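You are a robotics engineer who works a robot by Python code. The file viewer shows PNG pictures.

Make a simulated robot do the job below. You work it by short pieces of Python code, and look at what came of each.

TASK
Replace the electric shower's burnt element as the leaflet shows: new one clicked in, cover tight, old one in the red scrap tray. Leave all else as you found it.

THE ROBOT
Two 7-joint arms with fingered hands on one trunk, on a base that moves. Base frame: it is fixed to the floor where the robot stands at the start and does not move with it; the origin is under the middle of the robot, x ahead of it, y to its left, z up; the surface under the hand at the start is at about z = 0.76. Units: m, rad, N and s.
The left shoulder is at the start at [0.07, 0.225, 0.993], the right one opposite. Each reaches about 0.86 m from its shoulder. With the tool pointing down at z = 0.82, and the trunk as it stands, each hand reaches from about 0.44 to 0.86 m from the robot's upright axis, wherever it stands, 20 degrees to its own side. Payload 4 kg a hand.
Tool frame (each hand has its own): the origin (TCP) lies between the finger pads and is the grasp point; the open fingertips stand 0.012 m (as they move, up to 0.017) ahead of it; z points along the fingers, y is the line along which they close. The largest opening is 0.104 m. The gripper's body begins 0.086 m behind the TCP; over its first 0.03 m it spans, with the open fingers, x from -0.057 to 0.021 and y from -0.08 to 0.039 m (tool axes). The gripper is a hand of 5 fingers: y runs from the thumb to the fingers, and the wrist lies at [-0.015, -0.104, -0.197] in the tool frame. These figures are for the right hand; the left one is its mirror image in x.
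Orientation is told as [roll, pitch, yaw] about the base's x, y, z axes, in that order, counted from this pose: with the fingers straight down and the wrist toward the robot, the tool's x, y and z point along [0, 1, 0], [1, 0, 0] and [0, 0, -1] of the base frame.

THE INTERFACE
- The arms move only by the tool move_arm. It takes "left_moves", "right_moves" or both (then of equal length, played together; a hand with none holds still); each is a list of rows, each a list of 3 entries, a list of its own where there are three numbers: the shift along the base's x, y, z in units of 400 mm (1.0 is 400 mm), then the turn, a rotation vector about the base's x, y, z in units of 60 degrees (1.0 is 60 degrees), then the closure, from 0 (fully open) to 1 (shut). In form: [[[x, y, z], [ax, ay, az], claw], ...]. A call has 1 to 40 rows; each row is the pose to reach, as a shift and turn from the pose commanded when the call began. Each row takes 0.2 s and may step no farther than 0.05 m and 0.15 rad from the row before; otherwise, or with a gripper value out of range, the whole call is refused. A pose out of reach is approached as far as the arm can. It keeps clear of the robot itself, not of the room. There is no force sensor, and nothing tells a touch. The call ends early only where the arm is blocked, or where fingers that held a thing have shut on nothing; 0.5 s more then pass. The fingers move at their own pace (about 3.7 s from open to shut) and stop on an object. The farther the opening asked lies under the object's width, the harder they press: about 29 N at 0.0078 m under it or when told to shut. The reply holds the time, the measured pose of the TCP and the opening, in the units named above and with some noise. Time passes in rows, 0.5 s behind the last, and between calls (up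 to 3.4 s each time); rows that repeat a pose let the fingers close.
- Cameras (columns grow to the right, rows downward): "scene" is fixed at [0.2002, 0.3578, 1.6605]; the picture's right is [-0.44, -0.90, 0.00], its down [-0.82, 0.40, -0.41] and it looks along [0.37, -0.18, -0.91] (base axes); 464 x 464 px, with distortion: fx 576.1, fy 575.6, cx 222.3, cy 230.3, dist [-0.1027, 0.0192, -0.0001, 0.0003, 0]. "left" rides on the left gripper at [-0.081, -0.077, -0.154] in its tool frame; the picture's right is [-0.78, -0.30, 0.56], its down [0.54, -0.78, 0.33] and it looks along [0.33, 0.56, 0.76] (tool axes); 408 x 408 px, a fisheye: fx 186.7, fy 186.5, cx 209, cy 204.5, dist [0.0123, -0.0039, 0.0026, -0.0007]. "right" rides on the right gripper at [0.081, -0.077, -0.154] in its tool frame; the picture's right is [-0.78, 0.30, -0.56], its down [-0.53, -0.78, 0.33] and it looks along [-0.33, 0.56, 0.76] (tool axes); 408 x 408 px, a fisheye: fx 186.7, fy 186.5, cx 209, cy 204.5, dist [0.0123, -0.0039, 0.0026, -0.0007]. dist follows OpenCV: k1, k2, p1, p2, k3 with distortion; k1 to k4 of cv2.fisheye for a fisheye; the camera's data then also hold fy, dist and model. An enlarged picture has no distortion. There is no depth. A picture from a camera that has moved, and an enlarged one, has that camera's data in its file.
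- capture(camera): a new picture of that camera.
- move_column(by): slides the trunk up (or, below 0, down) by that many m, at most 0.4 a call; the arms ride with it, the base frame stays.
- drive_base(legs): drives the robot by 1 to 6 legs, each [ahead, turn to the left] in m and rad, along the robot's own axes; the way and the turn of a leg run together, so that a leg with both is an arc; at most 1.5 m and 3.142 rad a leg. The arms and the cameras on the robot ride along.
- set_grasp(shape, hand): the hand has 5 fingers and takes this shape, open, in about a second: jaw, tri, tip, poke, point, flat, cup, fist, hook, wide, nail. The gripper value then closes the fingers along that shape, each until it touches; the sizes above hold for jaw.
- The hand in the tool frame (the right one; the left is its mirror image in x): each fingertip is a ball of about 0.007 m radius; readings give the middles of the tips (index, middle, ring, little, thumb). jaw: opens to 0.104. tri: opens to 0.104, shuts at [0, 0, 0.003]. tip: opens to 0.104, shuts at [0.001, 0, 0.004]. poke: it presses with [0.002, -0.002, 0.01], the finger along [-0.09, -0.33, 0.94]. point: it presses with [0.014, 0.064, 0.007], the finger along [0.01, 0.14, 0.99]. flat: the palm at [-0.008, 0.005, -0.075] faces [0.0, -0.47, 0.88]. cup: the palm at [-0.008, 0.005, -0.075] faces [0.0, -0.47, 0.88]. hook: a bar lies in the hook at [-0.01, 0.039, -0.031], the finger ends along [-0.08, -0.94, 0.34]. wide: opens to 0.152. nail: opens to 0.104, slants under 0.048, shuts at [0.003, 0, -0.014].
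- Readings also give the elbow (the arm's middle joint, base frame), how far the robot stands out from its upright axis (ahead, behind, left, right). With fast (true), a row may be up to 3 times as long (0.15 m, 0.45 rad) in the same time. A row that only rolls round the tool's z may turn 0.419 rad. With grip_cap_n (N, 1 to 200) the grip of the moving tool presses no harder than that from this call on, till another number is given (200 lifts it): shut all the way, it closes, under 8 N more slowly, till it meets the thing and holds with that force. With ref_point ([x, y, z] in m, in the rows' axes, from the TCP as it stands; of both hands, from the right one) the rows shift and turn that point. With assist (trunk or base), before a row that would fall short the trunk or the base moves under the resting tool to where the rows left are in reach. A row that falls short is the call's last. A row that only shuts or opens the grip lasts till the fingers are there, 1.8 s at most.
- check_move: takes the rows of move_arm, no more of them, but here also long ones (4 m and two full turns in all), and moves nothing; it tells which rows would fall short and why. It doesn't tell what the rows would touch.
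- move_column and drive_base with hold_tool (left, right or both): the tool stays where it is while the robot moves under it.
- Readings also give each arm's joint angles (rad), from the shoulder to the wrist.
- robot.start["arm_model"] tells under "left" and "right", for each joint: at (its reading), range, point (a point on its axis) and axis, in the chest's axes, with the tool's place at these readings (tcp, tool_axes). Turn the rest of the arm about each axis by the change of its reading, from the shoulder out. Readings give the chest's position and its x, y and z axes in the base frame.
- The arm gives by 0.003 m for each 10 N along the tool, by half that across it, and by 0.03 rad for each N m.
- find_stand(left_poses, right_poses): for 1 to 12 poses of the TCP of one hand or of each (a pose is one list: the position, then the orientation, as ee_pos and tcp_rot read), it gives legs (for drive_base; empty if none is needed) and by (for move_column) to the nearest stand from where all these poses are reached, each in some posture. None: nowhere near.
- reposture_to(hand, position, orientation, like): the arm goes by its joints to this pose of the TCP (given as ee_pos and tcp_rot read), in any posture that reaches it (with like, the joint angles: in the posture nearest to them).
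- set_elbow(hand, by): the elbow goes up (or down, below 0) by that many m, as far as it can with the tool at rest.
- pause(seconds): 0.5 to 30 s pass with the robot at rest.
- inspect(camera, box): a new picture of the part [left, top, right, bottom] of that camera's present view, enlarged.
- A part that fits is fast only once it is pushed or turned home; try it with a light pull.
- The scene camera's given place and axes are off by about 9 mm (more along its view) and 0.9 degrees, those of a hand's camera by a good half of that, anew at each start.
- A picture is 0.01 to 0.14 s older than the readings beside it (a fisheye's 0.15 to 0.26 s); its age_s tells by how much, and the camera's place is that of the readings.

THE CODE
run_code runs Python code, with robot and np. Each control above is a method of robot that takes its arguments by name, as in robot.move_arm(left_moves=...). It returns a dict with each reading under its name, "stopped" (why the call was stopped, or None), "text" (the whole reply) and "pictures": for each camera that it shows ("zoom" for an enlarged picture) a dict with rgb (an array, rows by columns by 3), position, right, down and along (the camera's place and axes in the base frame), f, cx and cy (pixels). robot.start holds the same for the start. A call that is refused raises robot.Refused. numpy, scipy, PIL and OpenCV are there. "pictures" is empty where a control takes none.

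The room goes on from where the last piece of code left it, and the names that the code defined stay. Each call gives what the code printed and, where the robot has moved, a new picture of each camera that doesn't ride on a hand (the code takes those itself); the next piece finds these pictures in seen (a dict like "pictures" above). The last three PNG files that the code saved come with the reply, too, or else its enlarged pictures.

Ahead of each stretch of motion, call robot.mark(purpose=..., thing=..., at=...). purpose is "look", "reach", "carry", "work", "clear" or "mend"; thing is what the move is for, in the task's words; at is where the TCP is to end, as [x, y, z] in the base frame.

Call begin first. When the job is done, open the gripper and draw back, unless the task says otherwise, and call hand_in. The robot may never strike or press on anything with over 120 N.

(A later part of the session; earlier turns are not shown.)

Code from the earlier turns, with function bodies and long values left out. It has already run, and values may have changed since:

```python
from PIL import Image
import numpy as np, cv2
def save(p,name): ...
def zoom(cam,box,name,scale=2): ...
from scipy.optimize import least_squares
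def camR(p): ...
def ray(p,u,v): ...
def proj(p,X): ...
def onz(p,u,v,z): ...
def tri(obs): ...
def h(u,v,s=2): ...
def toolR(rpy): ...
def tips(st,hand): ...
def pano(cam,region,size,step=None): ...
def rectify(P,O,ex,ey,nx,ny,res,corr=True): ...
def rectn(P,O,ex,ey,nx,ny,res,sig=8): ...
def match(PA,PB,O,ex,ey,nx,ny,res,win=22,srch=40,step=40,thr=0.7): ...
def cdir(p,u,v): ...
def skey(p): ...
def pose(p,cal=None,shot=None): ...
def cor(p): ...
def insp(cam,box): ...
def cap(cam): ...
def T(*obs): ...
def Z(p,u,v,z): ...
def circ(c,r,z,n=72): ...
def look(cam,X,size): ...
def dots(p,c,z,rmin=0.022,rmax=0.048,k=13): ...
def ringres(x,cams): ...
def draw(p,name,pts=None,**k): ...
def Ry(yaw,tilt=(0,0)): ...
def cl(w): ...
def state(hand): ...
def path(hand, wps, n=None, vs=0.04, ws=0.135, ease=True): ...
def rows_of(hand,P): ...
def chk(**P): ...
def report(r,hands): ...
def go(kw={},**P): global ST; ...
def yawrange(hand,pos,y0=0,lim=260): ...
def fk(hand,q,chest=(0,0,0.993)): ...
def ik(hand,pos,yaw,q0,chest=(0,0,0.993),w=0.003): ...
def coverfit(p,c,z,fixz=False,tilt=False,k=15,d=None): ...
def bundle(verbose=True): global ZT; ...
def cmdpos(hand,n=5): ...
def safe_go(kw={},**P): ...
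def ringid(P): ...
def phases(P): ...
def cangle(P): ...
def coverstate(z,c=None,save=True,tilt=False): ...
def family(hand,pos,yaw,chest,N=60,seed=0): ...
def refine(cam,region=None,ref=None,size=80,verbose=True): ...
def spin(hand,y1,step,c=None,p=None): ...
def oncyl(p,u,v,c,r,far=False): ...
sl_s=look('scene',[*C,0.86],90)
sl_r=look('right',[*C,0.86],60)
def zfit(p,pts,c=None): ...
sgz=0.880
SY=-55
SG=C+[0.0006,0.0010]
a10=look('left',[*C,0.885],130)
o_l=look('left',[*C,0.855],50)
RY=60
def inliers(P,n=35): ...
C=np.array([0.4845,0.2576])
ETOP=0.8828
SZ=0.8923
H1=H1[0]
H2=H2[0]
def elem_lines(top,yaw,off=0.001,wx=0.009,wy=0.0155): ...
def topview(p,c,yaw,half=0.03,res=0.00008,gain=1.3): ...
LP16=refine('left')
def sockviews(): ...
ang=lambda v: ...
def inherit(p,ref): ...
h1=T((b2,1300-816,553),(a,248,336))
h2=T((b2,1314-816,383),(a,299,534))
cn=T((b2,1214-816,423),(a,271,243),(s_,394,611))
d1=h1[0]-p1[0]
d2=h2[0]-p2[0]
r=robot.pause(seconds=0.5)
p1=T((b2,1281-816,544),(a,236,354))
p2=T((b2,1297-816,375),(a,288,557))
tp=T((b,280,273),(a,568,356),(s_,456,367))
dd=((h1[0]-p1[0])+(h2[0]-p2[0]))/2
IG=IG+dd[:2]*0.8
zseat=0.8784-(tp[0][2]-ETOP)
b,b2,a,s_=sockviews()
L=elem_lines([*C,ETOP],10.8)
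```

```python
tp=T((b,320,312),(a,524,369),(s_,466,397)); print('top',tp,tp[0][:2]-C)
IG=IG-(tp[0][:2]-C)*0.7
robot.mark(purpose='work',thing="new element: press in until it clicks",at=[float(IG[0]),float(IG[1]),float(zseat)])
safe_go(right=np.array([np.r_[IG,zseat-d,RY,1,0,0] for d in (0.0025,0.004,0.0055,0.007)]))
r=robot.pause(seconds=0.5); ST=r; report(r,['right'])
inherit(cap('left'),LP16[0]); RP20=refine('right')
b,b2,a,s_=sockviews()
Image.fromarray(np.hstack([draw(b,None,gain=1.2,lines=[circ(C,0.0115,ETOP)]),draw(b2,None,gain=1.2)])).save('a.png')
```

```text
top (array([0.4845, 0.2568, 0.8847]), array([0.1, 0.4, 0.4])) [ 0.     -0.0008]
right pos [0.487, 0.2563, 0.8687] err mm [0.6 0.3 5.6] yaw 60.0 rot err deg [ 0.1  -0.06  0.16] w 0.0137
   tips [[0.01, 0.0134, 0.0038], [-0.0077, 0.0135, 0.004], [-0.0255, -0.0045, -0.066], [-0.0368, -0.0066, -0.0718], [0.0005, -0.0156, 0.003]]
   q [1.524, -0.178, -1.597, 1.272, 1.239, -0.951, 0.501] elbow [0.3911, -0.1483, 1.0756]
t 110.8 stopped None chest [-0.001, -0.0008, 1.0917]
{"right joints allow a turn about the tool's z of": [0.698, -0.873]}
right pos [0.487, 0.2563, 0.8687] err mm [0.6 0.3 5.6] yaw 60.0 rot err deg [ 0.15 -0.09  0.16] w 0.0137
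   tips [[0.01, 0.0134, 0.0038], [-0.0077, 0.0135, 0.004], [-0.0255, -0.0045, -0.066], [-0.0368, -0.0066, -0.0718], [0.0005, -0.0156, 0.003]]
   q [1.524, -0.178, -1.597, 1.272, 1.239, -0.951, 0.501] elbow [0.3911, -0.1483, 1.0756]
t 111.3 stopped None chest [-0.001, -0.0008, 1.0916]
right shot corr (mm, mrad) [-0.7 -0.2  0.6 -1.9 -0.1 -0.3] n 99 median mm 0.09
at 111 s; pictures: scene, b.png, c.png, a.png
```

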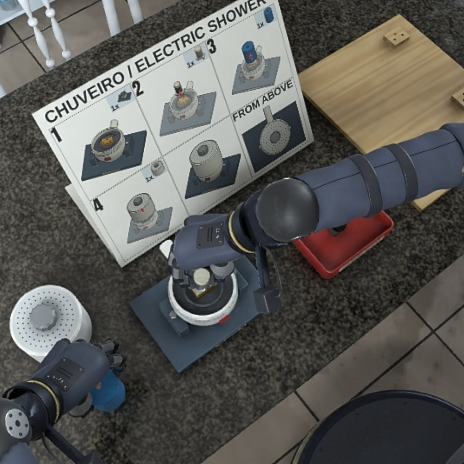

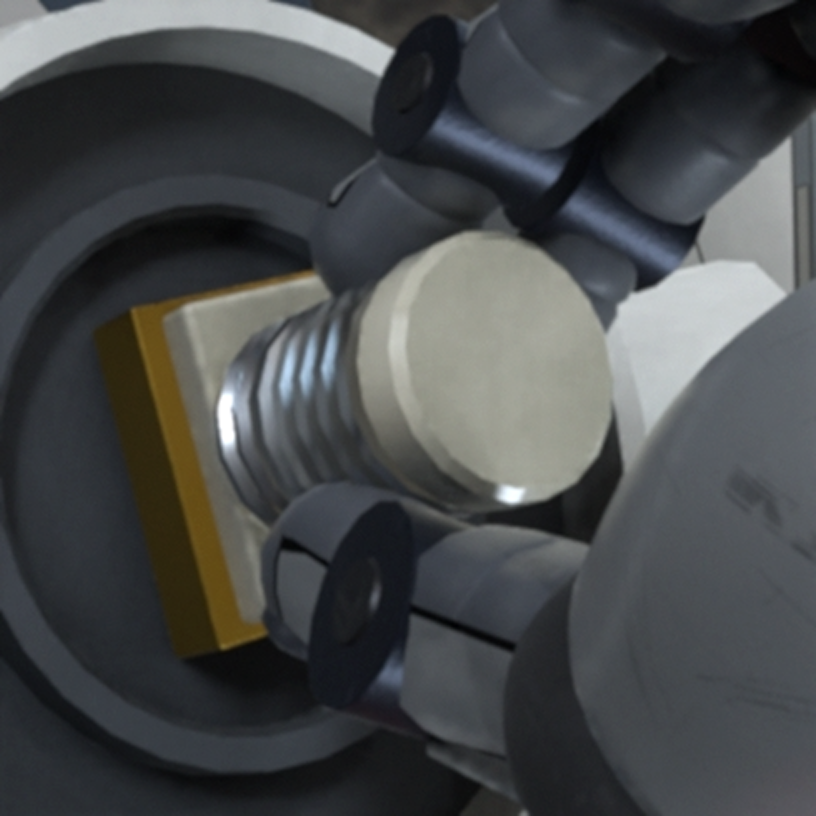

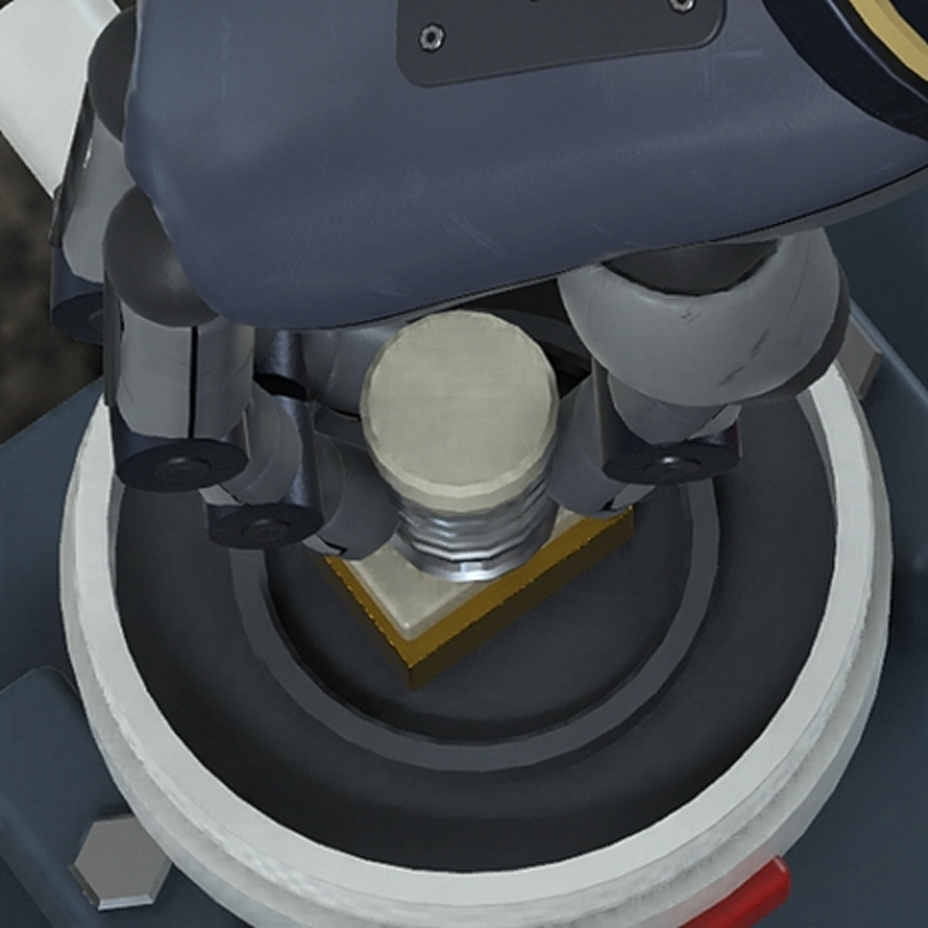

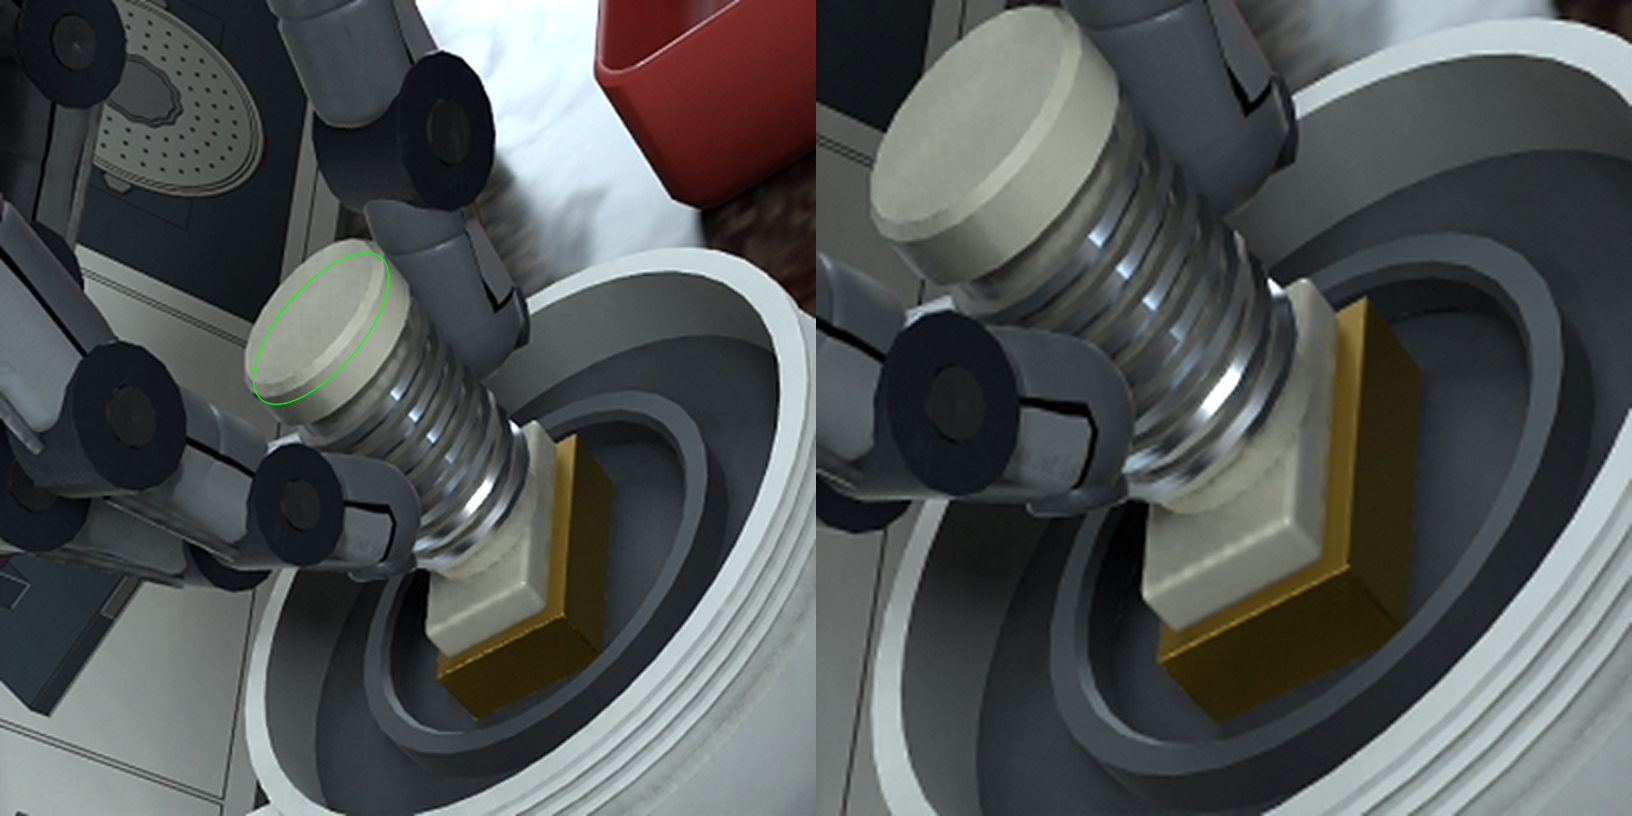

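```python
pressed=(b,b2,a,s_)
robot.mark(purpose='work',thing="new element: light pull to check the click",at=[float(IG[0]),float(IG[1]),0.8707])
safe_go(right=np.array([np.r_[IG,z,RY,1,0,0] for z in (0.866,0.869,0.8707)]))
r=robot.pause(seconds=0.5); ST=r; report(r,['right'])
LP21=refine('left'); RP21=refine('right')
b,b2,a,s_=sockviews()
n_l=look('left',[*C,0.855],50)
Image.fromarray(np.hstack([draw(o_l,None,gain=1.4,lines=[circ(C,0.0115,ETOP)]),draw(n_l,None,gain=1.2,lines=[circ(C,0.0115,ETOP)])])).save('a.png')
```

```text
right pos [0.4854, 0.2561, 0.8693] err mm [-1.   0.1 -1.4] yaw 60.0 rot err deg [-0.2   0.11  0.1 ] w 0.0137
   tips [[0.01, 0.0134, 0.0038], [-0.0077, 0.0135, 0.004], [-0.0255, -0.0045, -0.066], [-0.0368, -0.0066, -0.0718], [0.0005, -0.0156, 0.003]]
   q [1.536, -0.178, -1.611, 1.272, 1.255, -0.946, 0.504] elbow [0.3919, -0.1442, 1.0812]
t 112.2 stopped None chest [0.0005, -0.0, 1.0929]
{"right joints allow a turn about the tool's z of": [0.698, -0.873]}
right pos [0.4854, 0.2562, 0.8694] err mm [-1.   0.2 -1.3] yaw 60.0 rot err deg [-0.14  0.21  0.1 ] w 0.0136
   tips [[0.01, 0.0134, 0.0038], [-0.0077, 0.0135, 0.004], [-0.0255, -0.0045, -0.066], [-0.0368, -0.0066, -0.0718], [0.0005, -0.0156, 0.003]]
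   q [1.536, -0.178, -1.611, 1.274, 1.253, -0.946, 0.506] elbow [0.3919, -0.1442, 1.0812]
t 112.7 stopped None chest [0.0006, 0.0001, 1.093]
left shot corr (mm, mrad) [-0.6 -0.8  0.1 -0.4  0.1 -4.6] n 49 median mm 0.11
right shot corr (mm, mrad) [ 0.1  0.2  0.9 -0.3  0.6  0.5] n 99 median mm 0.09
at 113 s; pictures: scene, b.png, c.png, a.png
```

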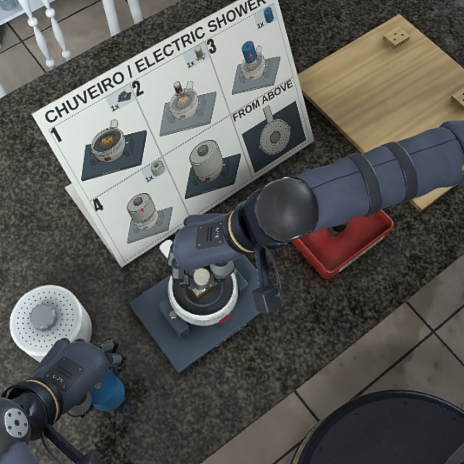

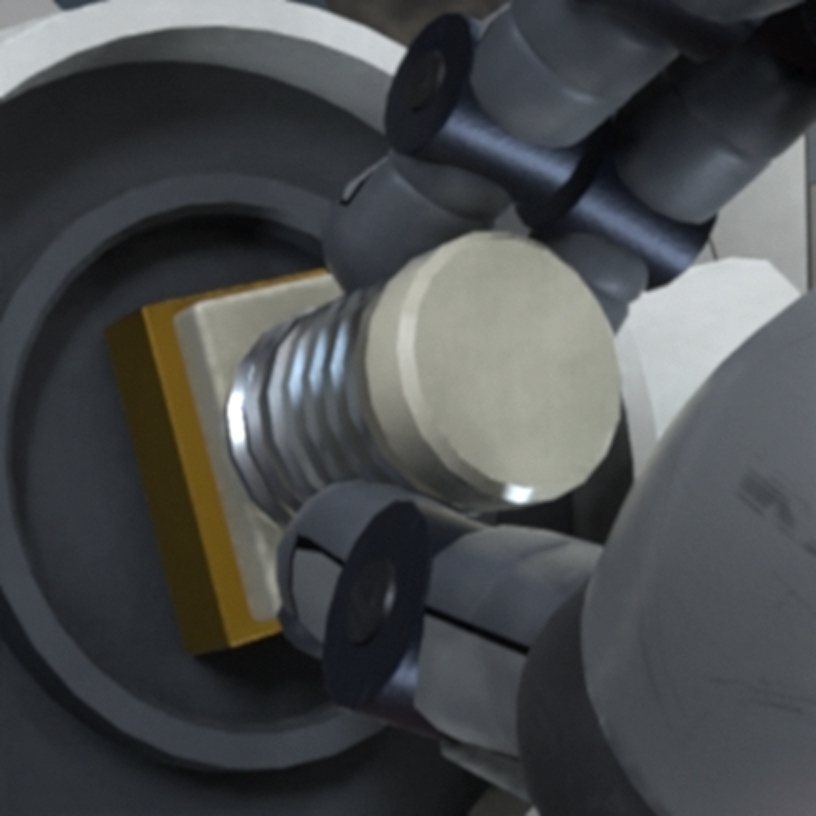

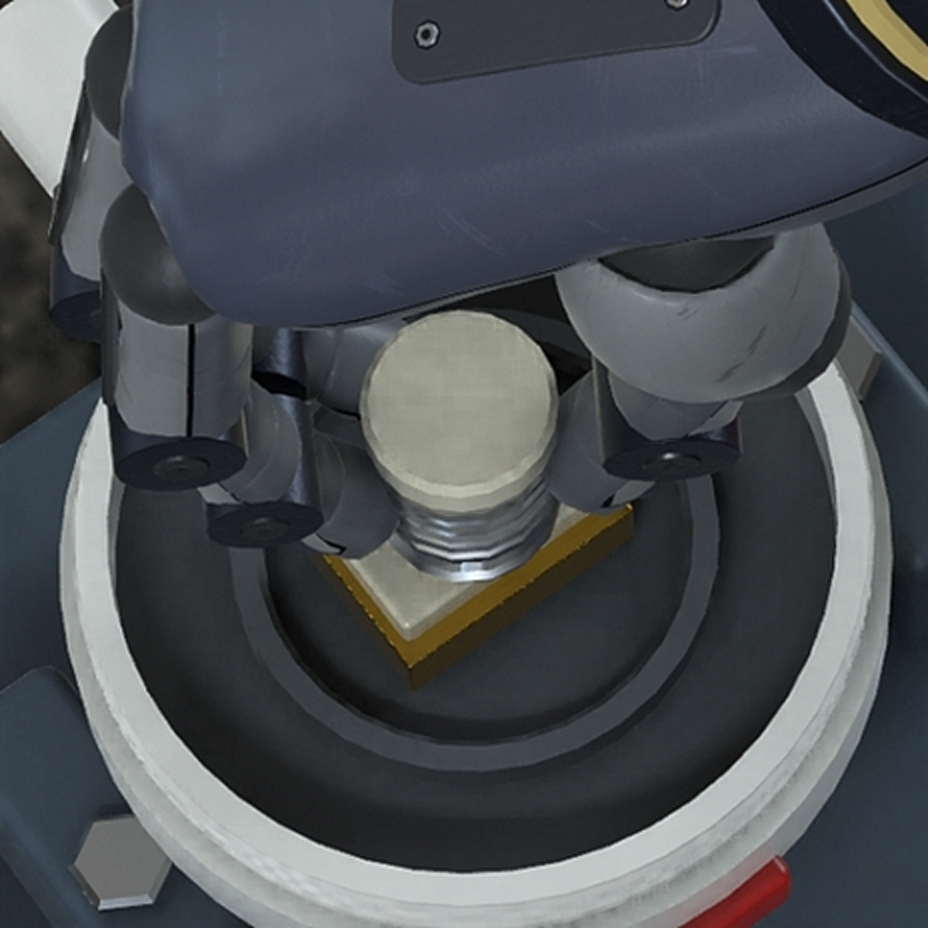

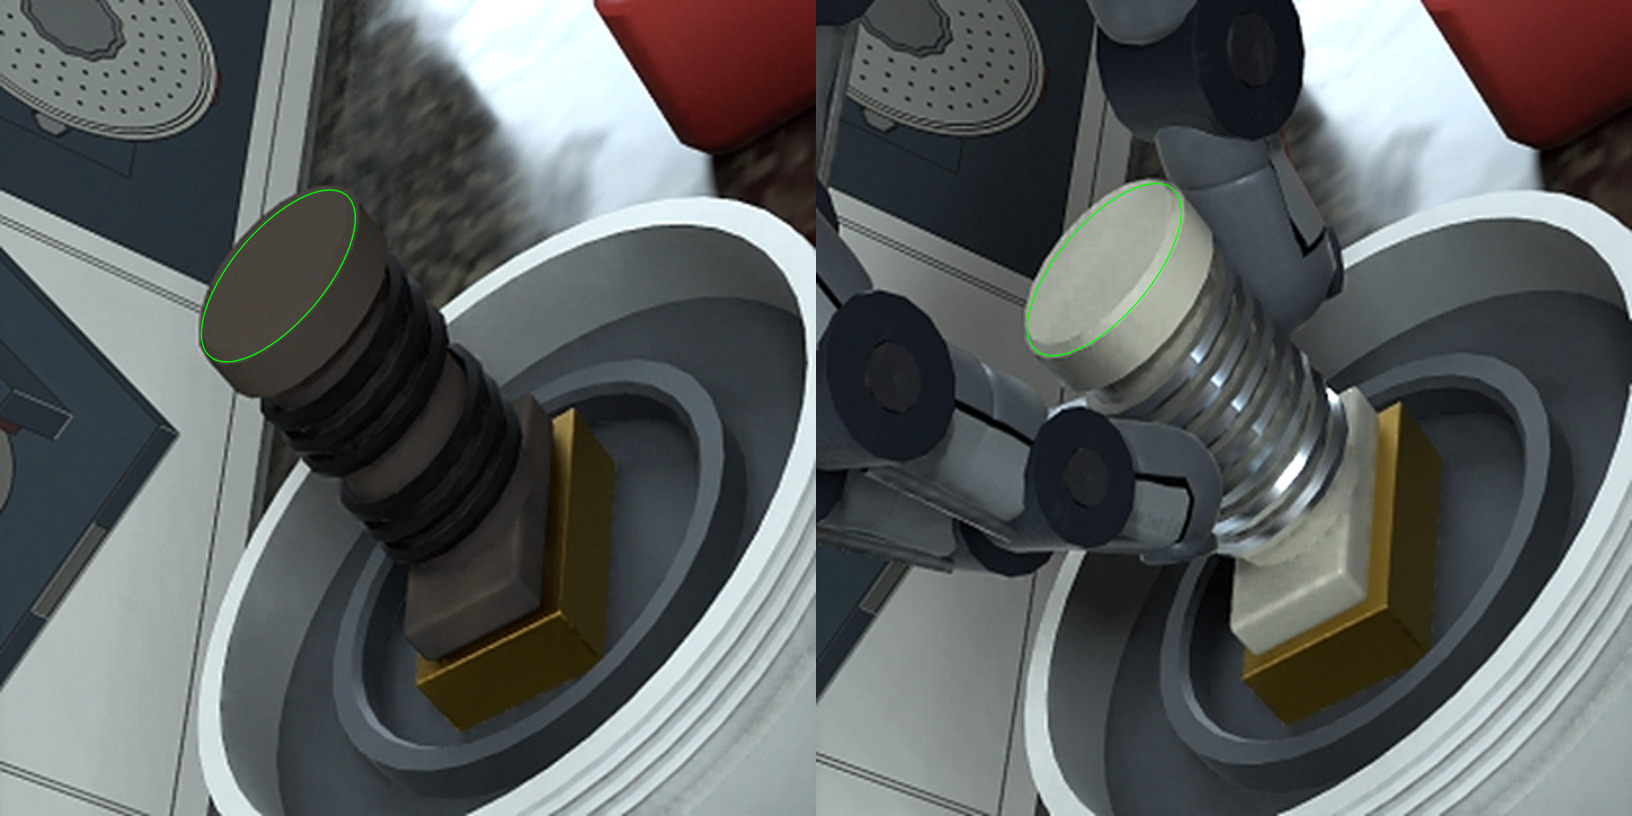

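```python
s_prev=s_
safe_go(right=np.array([np.r_[IG,z,RY,1,0,0] for z in (0.8714,0.8720)]))
LP22=refine('left')
n_l=look('left',[*C,0.855],50); s_=look('scene',[*C,0.86],78)
def shift(p,q,box):
    x0,y0,x1,y1=box; g=lambda z:np.asarray(z['rgb']).astype(np.float32).mean(2)[y0:y1,x0:x1]
    W=np.eye(2,3,dtype=np.float32); cc,W=cv2.findTransformECC(g(p),g(q),W,cv2.MOTION_TRANSLATION); return W[:,2],cc
print('top shift px',shift(pressed[3],s_,(185,165,275,255)),'hand',shift(pressed[3],s_,(180,5,380,60)))
Image.fromarray(np.hstack([draw(n_l,None,gain=1.2,lines=[circ(C,0.0115,ETOP)]),draw(s_,None)[:816]])).save('a.png')
```

```text
right pos [0.4854, 0.2562, 0.8696] err mm [-1.   0.2 -2.4] yaw 60.0 rot err deg [-0.14  0.21  0.1 ] w 0.0135
   tips [[0.01, 0.0134, 0.0038], [-0.0077, 0.0135, 0.004], [-0.0255, -0.0045, -0.066], [-0.0368, -0.0066, -0.0718], [0.0005, -0.0156, 0.003]]
   q [1.536, -0.178, -1.611, 1.274, 1.253, -0.946, 0.506] elbow [0.3919, -0.1442, 1.0812]
t 113.3 stopped None chest [0.0006, 0.0001, 1.093]
{"right joints allow a turn about the tool's z of": [0.698, -0.873]}
left shot corr (mm, mrad) [-0.5 -0.8  0.1 -0.3 -0.  -4.6] n 49 median mm 0.1
top shift px (array([-0.1051,  0.0601], dtype=float32), 0.9975830069662592) hand (array([-2.279 , -1.9205], dtype=float32), 0.9807683090967474)
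at 113 s; pictures: scene, a.png
```

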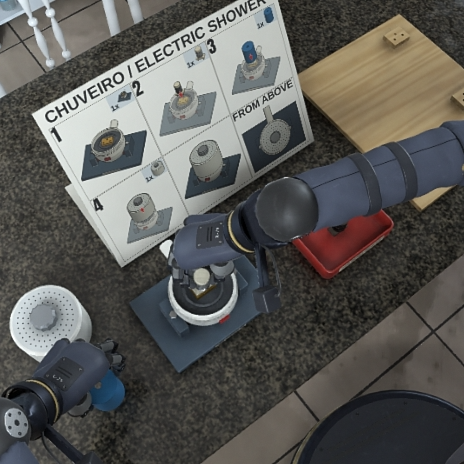

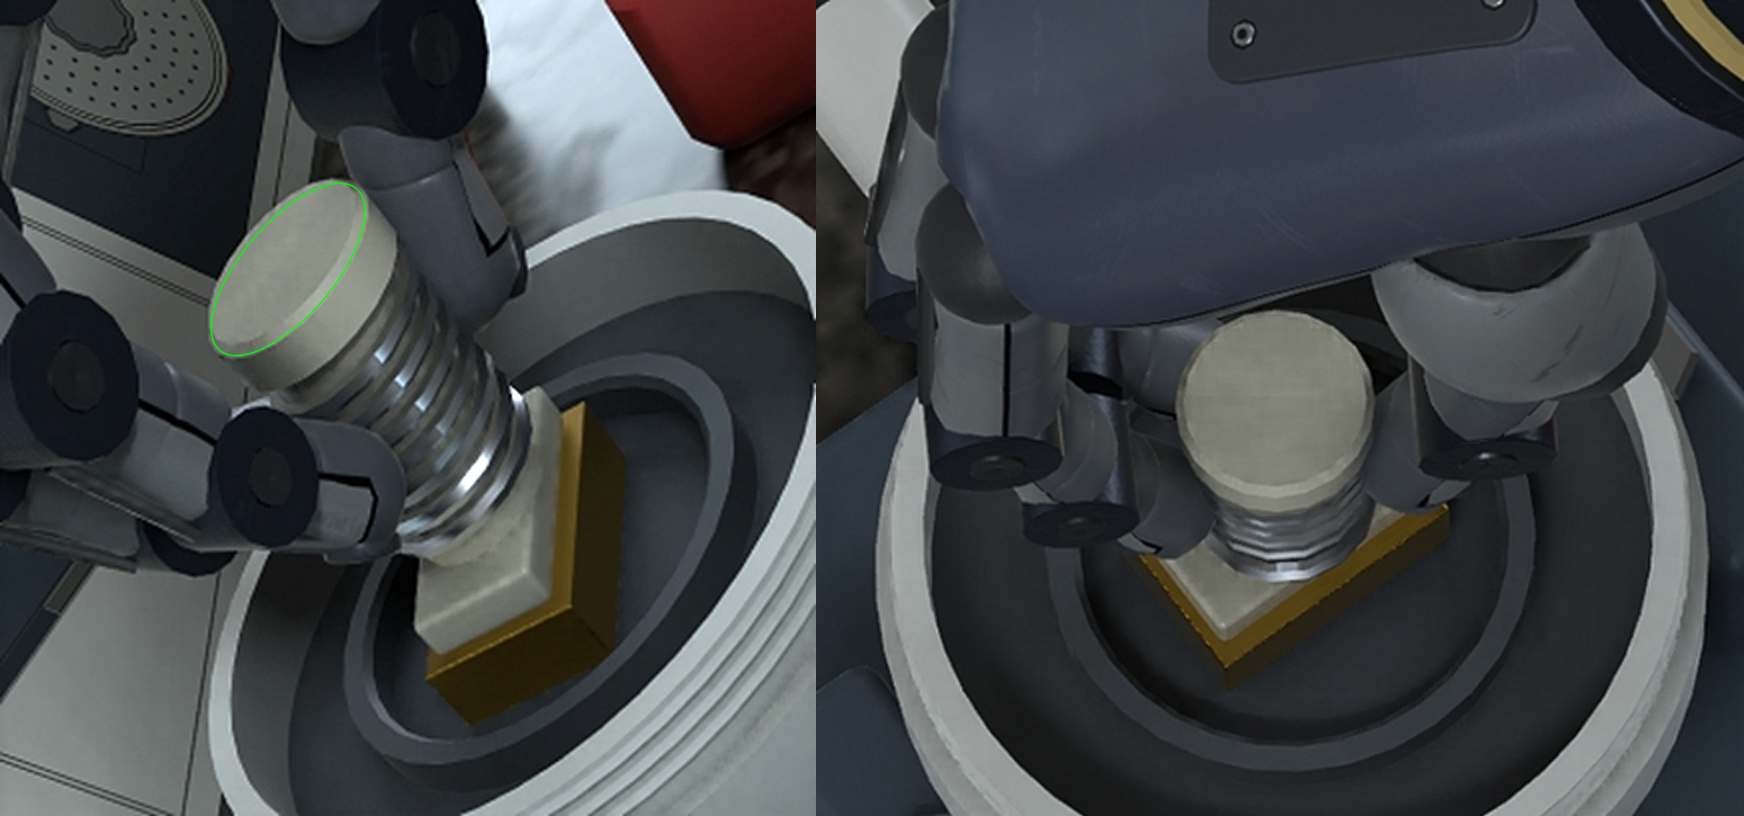

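```python
RW=np.array([0.42,-0.04,0.97])
robot.mark(purpose='clear',thing="new element",at=list(map(float,RW)))
safe_go(right=np.array([np.r_[IG,0.8690,RY,1,0,0],np.r_[IG,0.8690,RY,cl(0.048),0,0]]))
P=path('right',[[*IG,0.902,RY,cl(0.055)],[0.47,0.19,0.945,RY,cl(0.075)],[*RW,RY,0]],vs=0.03)
safe_go(right=P)
chk_s=look('scene',[*C,0.86],78); print('element shift',shift(pressed[3],chk_s,(190,170,270,250)))
Lt=np.array(ST['left_ee_pos']); pl_=cap('left'); inherit(pl_,LP22[0])
hs=look('left',Lt+[-0.0015,0,-0.010],130)
Image.fromarray(np.hstack([draw(a10,None),draw(hs,None)])).save('a.png'); draw(chk_s,'b.png',scale=1)
```

```text
right pos [0.4862, 0.2561, 0.8687] err mm [-0.2  0.1 -0.3] yaw 60.0 rot err deg [-0.04  0.16  0.1 ] w 0.047
   tips [[0.0094, 0.0321, 0.0044], [-0.0087, 0.0315, 0.0033], [-0.0249, -0.0056, -0.0556], [-0.0355, -0.0084, -0.063], [0.0001, -0.0321, 0.003]]
   q [1.532, -0.176, -1.611, 1.274, 1.251, -0.944, 0.504] elbow [0.3916, -0.1483, 1.0759]
t 115.2 stopped None chest [0.0004, -0.0, 1.093]
{"right joints allow a turn about the tool's z of": [0.698, -0.873]}
right pos [0.4199, -0.0397, 0.9696] err mm [-0.1  0.3 -0.4] yaw 60.0 rot err deg [0.11 0.07 0.16] w 0.1006
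   tips [[0.0072, 0.0569, 0.003], [-0.008, 0.0576, 0.0037], [-0.0247, -0.0073, -0.0557], [-0.0371, -0.0091, -0.0616], [0.0001, -0.0586, 0.0017]]
   q [1.662, 0.763, -1.415, 2.183, 1.496, -1.114, 0.431] elbow [0.3208, -0.4406, 1.1185]
t 118.4 stopped None chest [0.0002, 0.0, 1.0927]
{"right joints allow a turn about the tool's z of": [3.142, -3.316]}
element shift (array([-1.069 , -1.1211], dtype=float32), 0.8201260981918063)
at 118 s; pictures: scene, a.png, b.png
```

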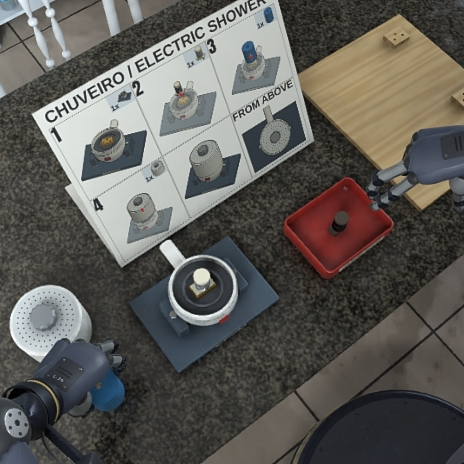

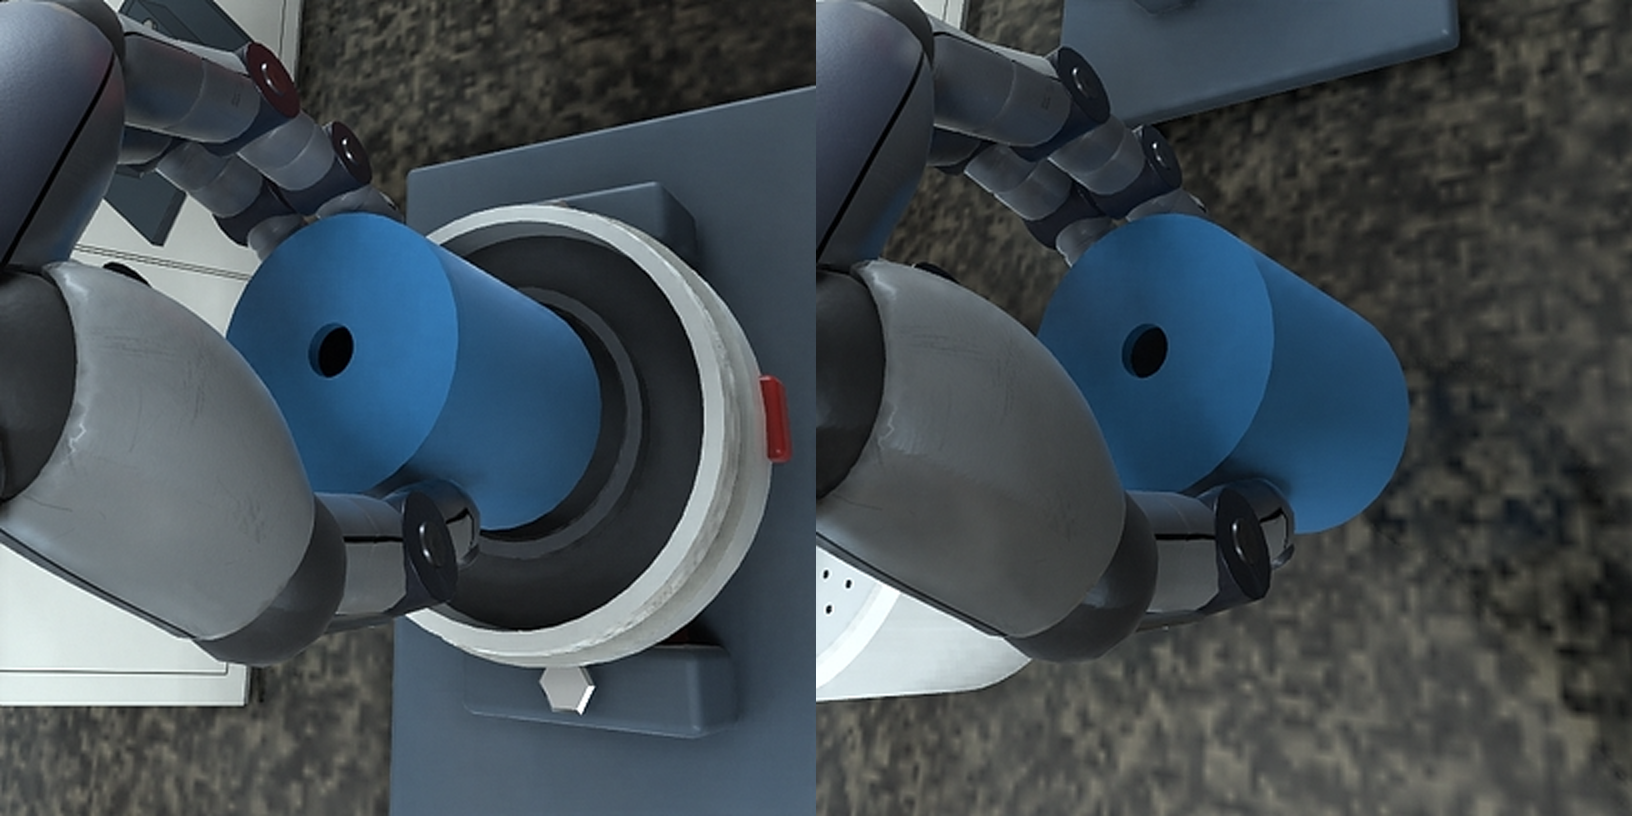

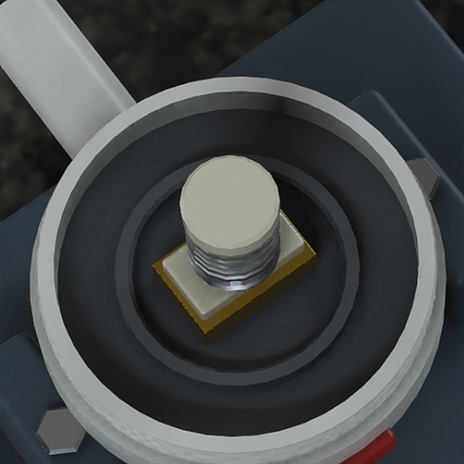

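```python
LP23=refine('left'); n_l=look('left',[*C,0.855],50); draw(n_l,'c.png',lines=[circ(C,0.0115,ETOP)],scale=1)
robot.mark(purpose='carry',thing="blue sleeve: back over the element",at=[float(SG[0]),float(SG[1]),sgz])
P=path('left',[[0.43,0.40,0.925,SY,1],[SG[0]-0.012,SG[1]+0.035,0.966,SY,1],[*SG,0.952,SY,1],[*SG,0.925,SY,1],[*SG,0.906,SY,1]],vs=0.024)
P=np.vstack([P,np.r_[SG,0.900,SY,1,0,0]])
safe_go(left=P)
r=robot.pause(seconds=0.5); ST=r
LP24=refine('left'); RP24=refine('right')
def sleeve_edges(p):
    im=cv2.GaussianBlur(np.asarray(p['rgb']).astype(np.float32),(0,0),0.7); bl=(im[...,2]-im[...,0])/(im.sum(2)+10)
    big=cv2.resize(bl,None,fx=3,fy=3,interpolation=cv2.INTER_LINEAR); m=(big>0.2).astype(np.uint8)
    cs,_=cv2.findContours(m,cv2.RETR_EXTERNAL,cv2.CHAIN_APPROX_NONE); c=max(cs,key=cv2.contourArea)[::8,0,:]
    return (c+0.5)/3-0.5
def cylfit(pics,edges,x0,R=0.026,Hh=0.0625):
    def outline(p,x):
        top=x[:3]; bot=np.r_[x[3:5],x[2]-Hh]; ax=(top-bot)/np.linalg.norm(top-bot); u=np.cross(ax,[0,1,0]);u/=np.linalg.norm(u); w=np.cross(ax,u)
        t=np.linspace(0,2*np.pi,91)[:,None]; ring=R*(np.cos(t)*u+np.sin(t)*w); return [top+ring,bot+ring]
    Q=[cor(p) for p in pics]
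    from scipy.spatial import ConvexHull
    def f(x):
        out=[]
        for q,E in zip(Q,edges):
            eq=ConvexHull(proj(q,np.vstack(outline(q,x)))).equations; d=(E@eq[:,:2].T+eq[:,2]).max(1)
            out.append(d/q['f']*((x[:3]-q['position'])@q['along']))
        return np.concatenate(out)
    s=least_squares(f,x0,loss='cauchy',f_scale=0.001,x_scale=0.001); s=least_squares(f,s.x,loss='cauchy',f_scale=0.0002,x_scale=0.001)
    return s.x,outline(None,s.x),float(np.median(np.abs(s.fun)))
def sleevestate(z):
    a=look('left',[*C,z-0.022],130); b=look('right',[*C,z-0.03],70)
    x,L,e=cylfit([a,b],[sleeve_edges(a),sleeve_edges(b)],np.r_[C,z,C]); print('top',x[:3],'top off',(x[:2]-C)*1000,'bottom off',(x[3:5]-C)*1000,e)
    Image.fromarray(np.hstack([draw(a,None,lines=L,gain=1.2),draw(b,None,lines=L,gain=1.2)])).save('a.png'); return x,a,b
xr=cylfit([sl_s,sl_r],[sleeve_edges(sl_s),sleeve_edges(sl_r)],np.r_[C,SZ,C]); print('reference seated',xr[0],xr[2])
xs,a,b=sleevestate(SZ+0.02)
```

```text
left shot corr (mm, mrad) [-0.6 -0.8  0.1 -0.5 -0.  -4.7] n 51 median mm 0.09
left pos [0.4844, 0.2591, 0.8991] err mm [-0.4  0.9 -0.9] yaw -55.0 rot err deg [0.06 0.11 0.11] w 0.0424
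   tips [[-0.009, 0.0288, 0.004], [0.0097, 0.0291, 0.0043], [0.025, -0.0045, -0.065], [0.0369, -0.0048, -0.0701], [-0.0013, -0.0321, 0.0032]]
   q [-0.747, 2.047, 0.553, 1.967, 2.129, -0.621, -0.517] elbow [0.1938, 0.5152, 1.2009]
t 121.6 stopped None chest [0.0004, 0.0003, 1.0922]
{"left joints allow a turn about the tool's z of": [2.094, -0.349]}
left shot corr (mm, mrad) [-0.8 -0.2 -1.6 -0.8 -0.4 -2.7] n 133 median mm 0.1
right shot corr (mm, mrad) [-0.4 -0.1  0.7  0.5  0.9 -0.1] n 95 median mm 0.11
reference seated [0.4837 0.2577 0.8932 0.4848 0.2581] 0.0002697263416913557
top [0.4829 0.2578 0.9119] top off [-1.6421  0.2253] bottom off [-0.1217  0.6362] 0.0011966012445066409
at 122 s; pictures: scene, c.png, a.png
```

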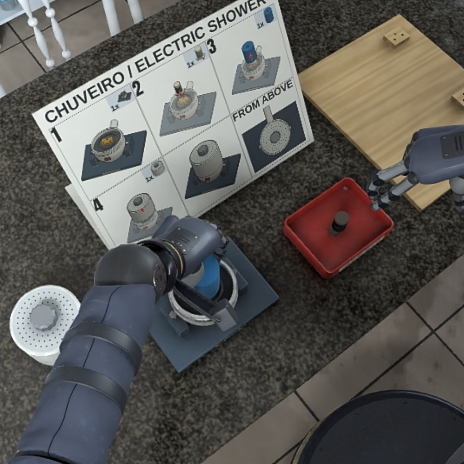

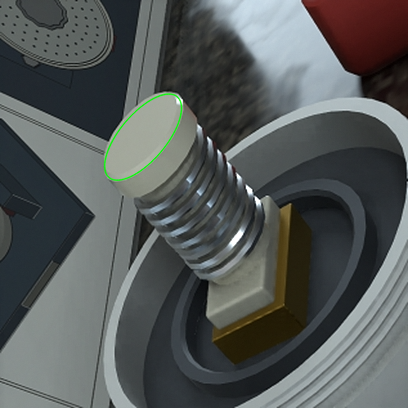

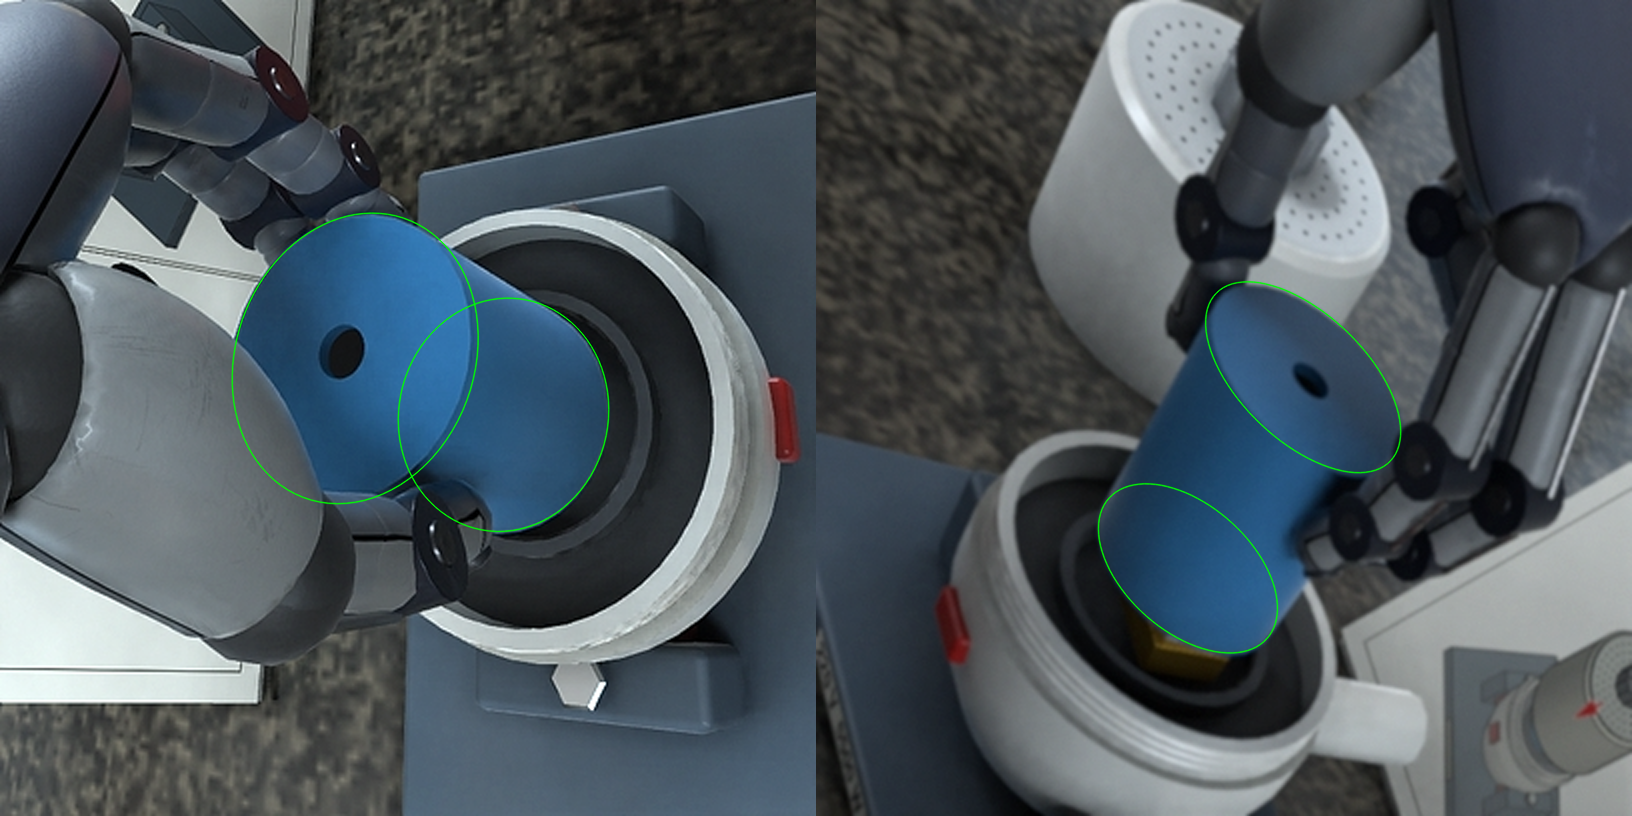

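```python
tp=T((a,342,351),(b,1311-816,381)); print(tp,tp[0][:2]-C)
SG2=SG+[0.0002,-0.0005]; zs_=0.900-(tp[0][2]-SZ); print(zs_)
assert 0.877<zs_<0.884
robot.mark(purpose='work',thing="blue sleeve: seat it",at=[float(SG2[0]),float(SG2[1]),float(zs_)])
safe_go(left=np.array([np.r_[SG2,z,SY,1,0,0] for z in (0.896,0.891,0.8865,zs_+0.002,zs_-0.001,zs_-0.0035)]))
r=robot.pause(seconds=0.5); ST=r; report(r,['left'])
LP25=refine('left'); RP25=refine('right')
a=look('left',[*C,0.87],130); b=look('right',[*C,0.86],70); L=[circ(C,0.026,SZ),circ(C,0.005,SZ)]
Image.fromarray(np.hstack([draw(a,None,lines=L,gain=1.2),draw(b,None,lines=L,gain=1.2)])).save('a.png')
```

```text
(array([0.4844, 0.2578, 0.9114]), array([0.1, 0.1])) [-0.0001  0.0002]
0.8809110519318047
left pos [0.4853, 0.2577, 0.8795] err mm [0.3 0.  2.1] yaw -55.0 rot err deg [-0.01 -0.08  0.11] w 0.0424
   tips [[-0.0092, 0.0276, 0.0035], [0.0097, 0.0291, 0.0043], [0.025, -0.0045, -0.065], [0.0369, -0.0048, -0.0701], [-0.0001, -0.0309, 0.0035]]
   q [-0.803, 2.056, 0.55, 1.962, 2.114, -0.567, -0.529] elbow [0.2019, 0.5133, 1.196]
t 123.6 stopped None chest [0.0, -0.0015, 1.0936]
{"left joints allow a turn about the tool's z of": [1.92, -0.175]}
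left pos [0.4853, 0.2577, 0.8795] err mm [0.3 0.  2.1] yaw -55.0 rot err deg [-0.01 -0.08  0.11] w 0.0427
   tips [[-0.0092, 0.0276, 0.0035], [0.0097, 0.0291, 0.0043], [0.025, -0.0045, -0.065], [0.0369, -0.0048, -0.0701], [-0.0001, -0.0309, 0.0035]]
   q [-0.803, 2.058, 0.55, 1.962, 2.114, -0.567, -0.529] elbow [0.2019, 0.5133, 1.196]
t 124.1 stopped None chest [-0.0001, -0.0016, 1.0935]
left shot corr (mm, mrad) [-0.5 -0.4 -0.4 -1.  -0.  -3.1] n 120 median mm 0.09
right shot corr (mm, mrad) [ 0.3  0.6  0.5 -0.4  1.2  0.6] n 95 median mm 0.11
at 124 s; pictures: scene, a.png
```

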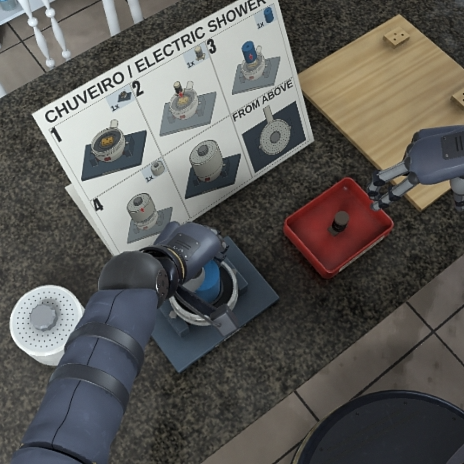

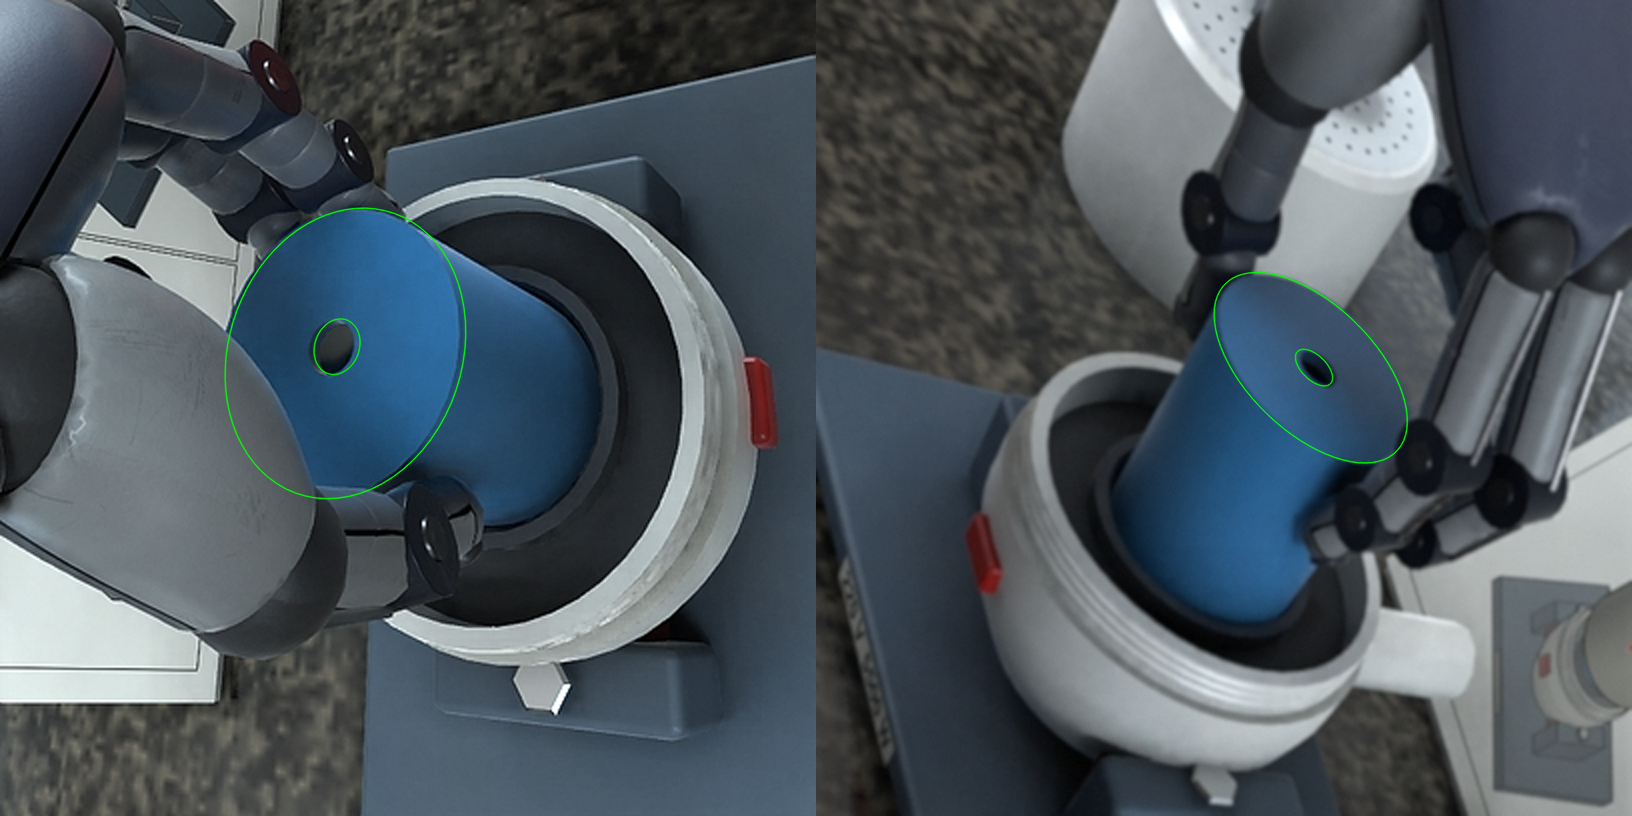

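```python
print(T((a,333,347),(b,1315-816,368)))
s1=look('scene',[*C,0.86],90)
safe_go(left=np.array([np.r_[SG2,z,SY,1,0,0] for z in (0.876,0.8745)]))
s2=look('scene',[*C,0.86],90)
LP26=refine('left'); RP26=refine('right')
a=look('left',[*C,0.87],130); b=look('right',[*C,0.86],70)
Image.fromarray(np.hstack([draw(a,None,lines=L,gain=1.2),draw(b,None,lines=L,gain=1.2)])).save('a.png')
Image.fromarray(np.hstack([draw(s1,None,lines=L),draw(s2,None,lines=L)])).save('b.png')
```

```text
(array([0.4851, 0.2578, 0.8921]), array([0.1, 0.1]))
left pos [0.4853, 0.2575, 0.8791] err mm [ 0.3 -0.2  4.6] yaw -55.0 rot err deg [-0.04 -0.24  0.11] w 0.0427
   tips [[-0.0092, 0.0276, 0.0035], [0.0097, 0.0291, 0.0043], [0.025, -0.0045, -0.065], [0.0369, -0.0048, -0.0701], [-0.0001, -0.0309, 0.0035]]
   q [-0.805, 2.056, 0.55, 1.962, 2.11, -0.562, -0.529] elbow [0.2019, 0.5133, 1.196]
t 124.8 stopped None chest [-0.0003, -0.0017, 1.0935]
{"left joints allow a turn about the tool's z of": [1.92, -0.175]}
left shot corr (mm, mrad) [ 0.9 -1.2 -0.4  0.1  1.1 -5.1] n 119 median mm 0.1
right shot corr (mm, mrad) [ 0.3  0.6  0.5 -0.5  1.2  0.5] n 95 median mm 0.11
at 125 s; pictures: scene, a.png, b.png
```

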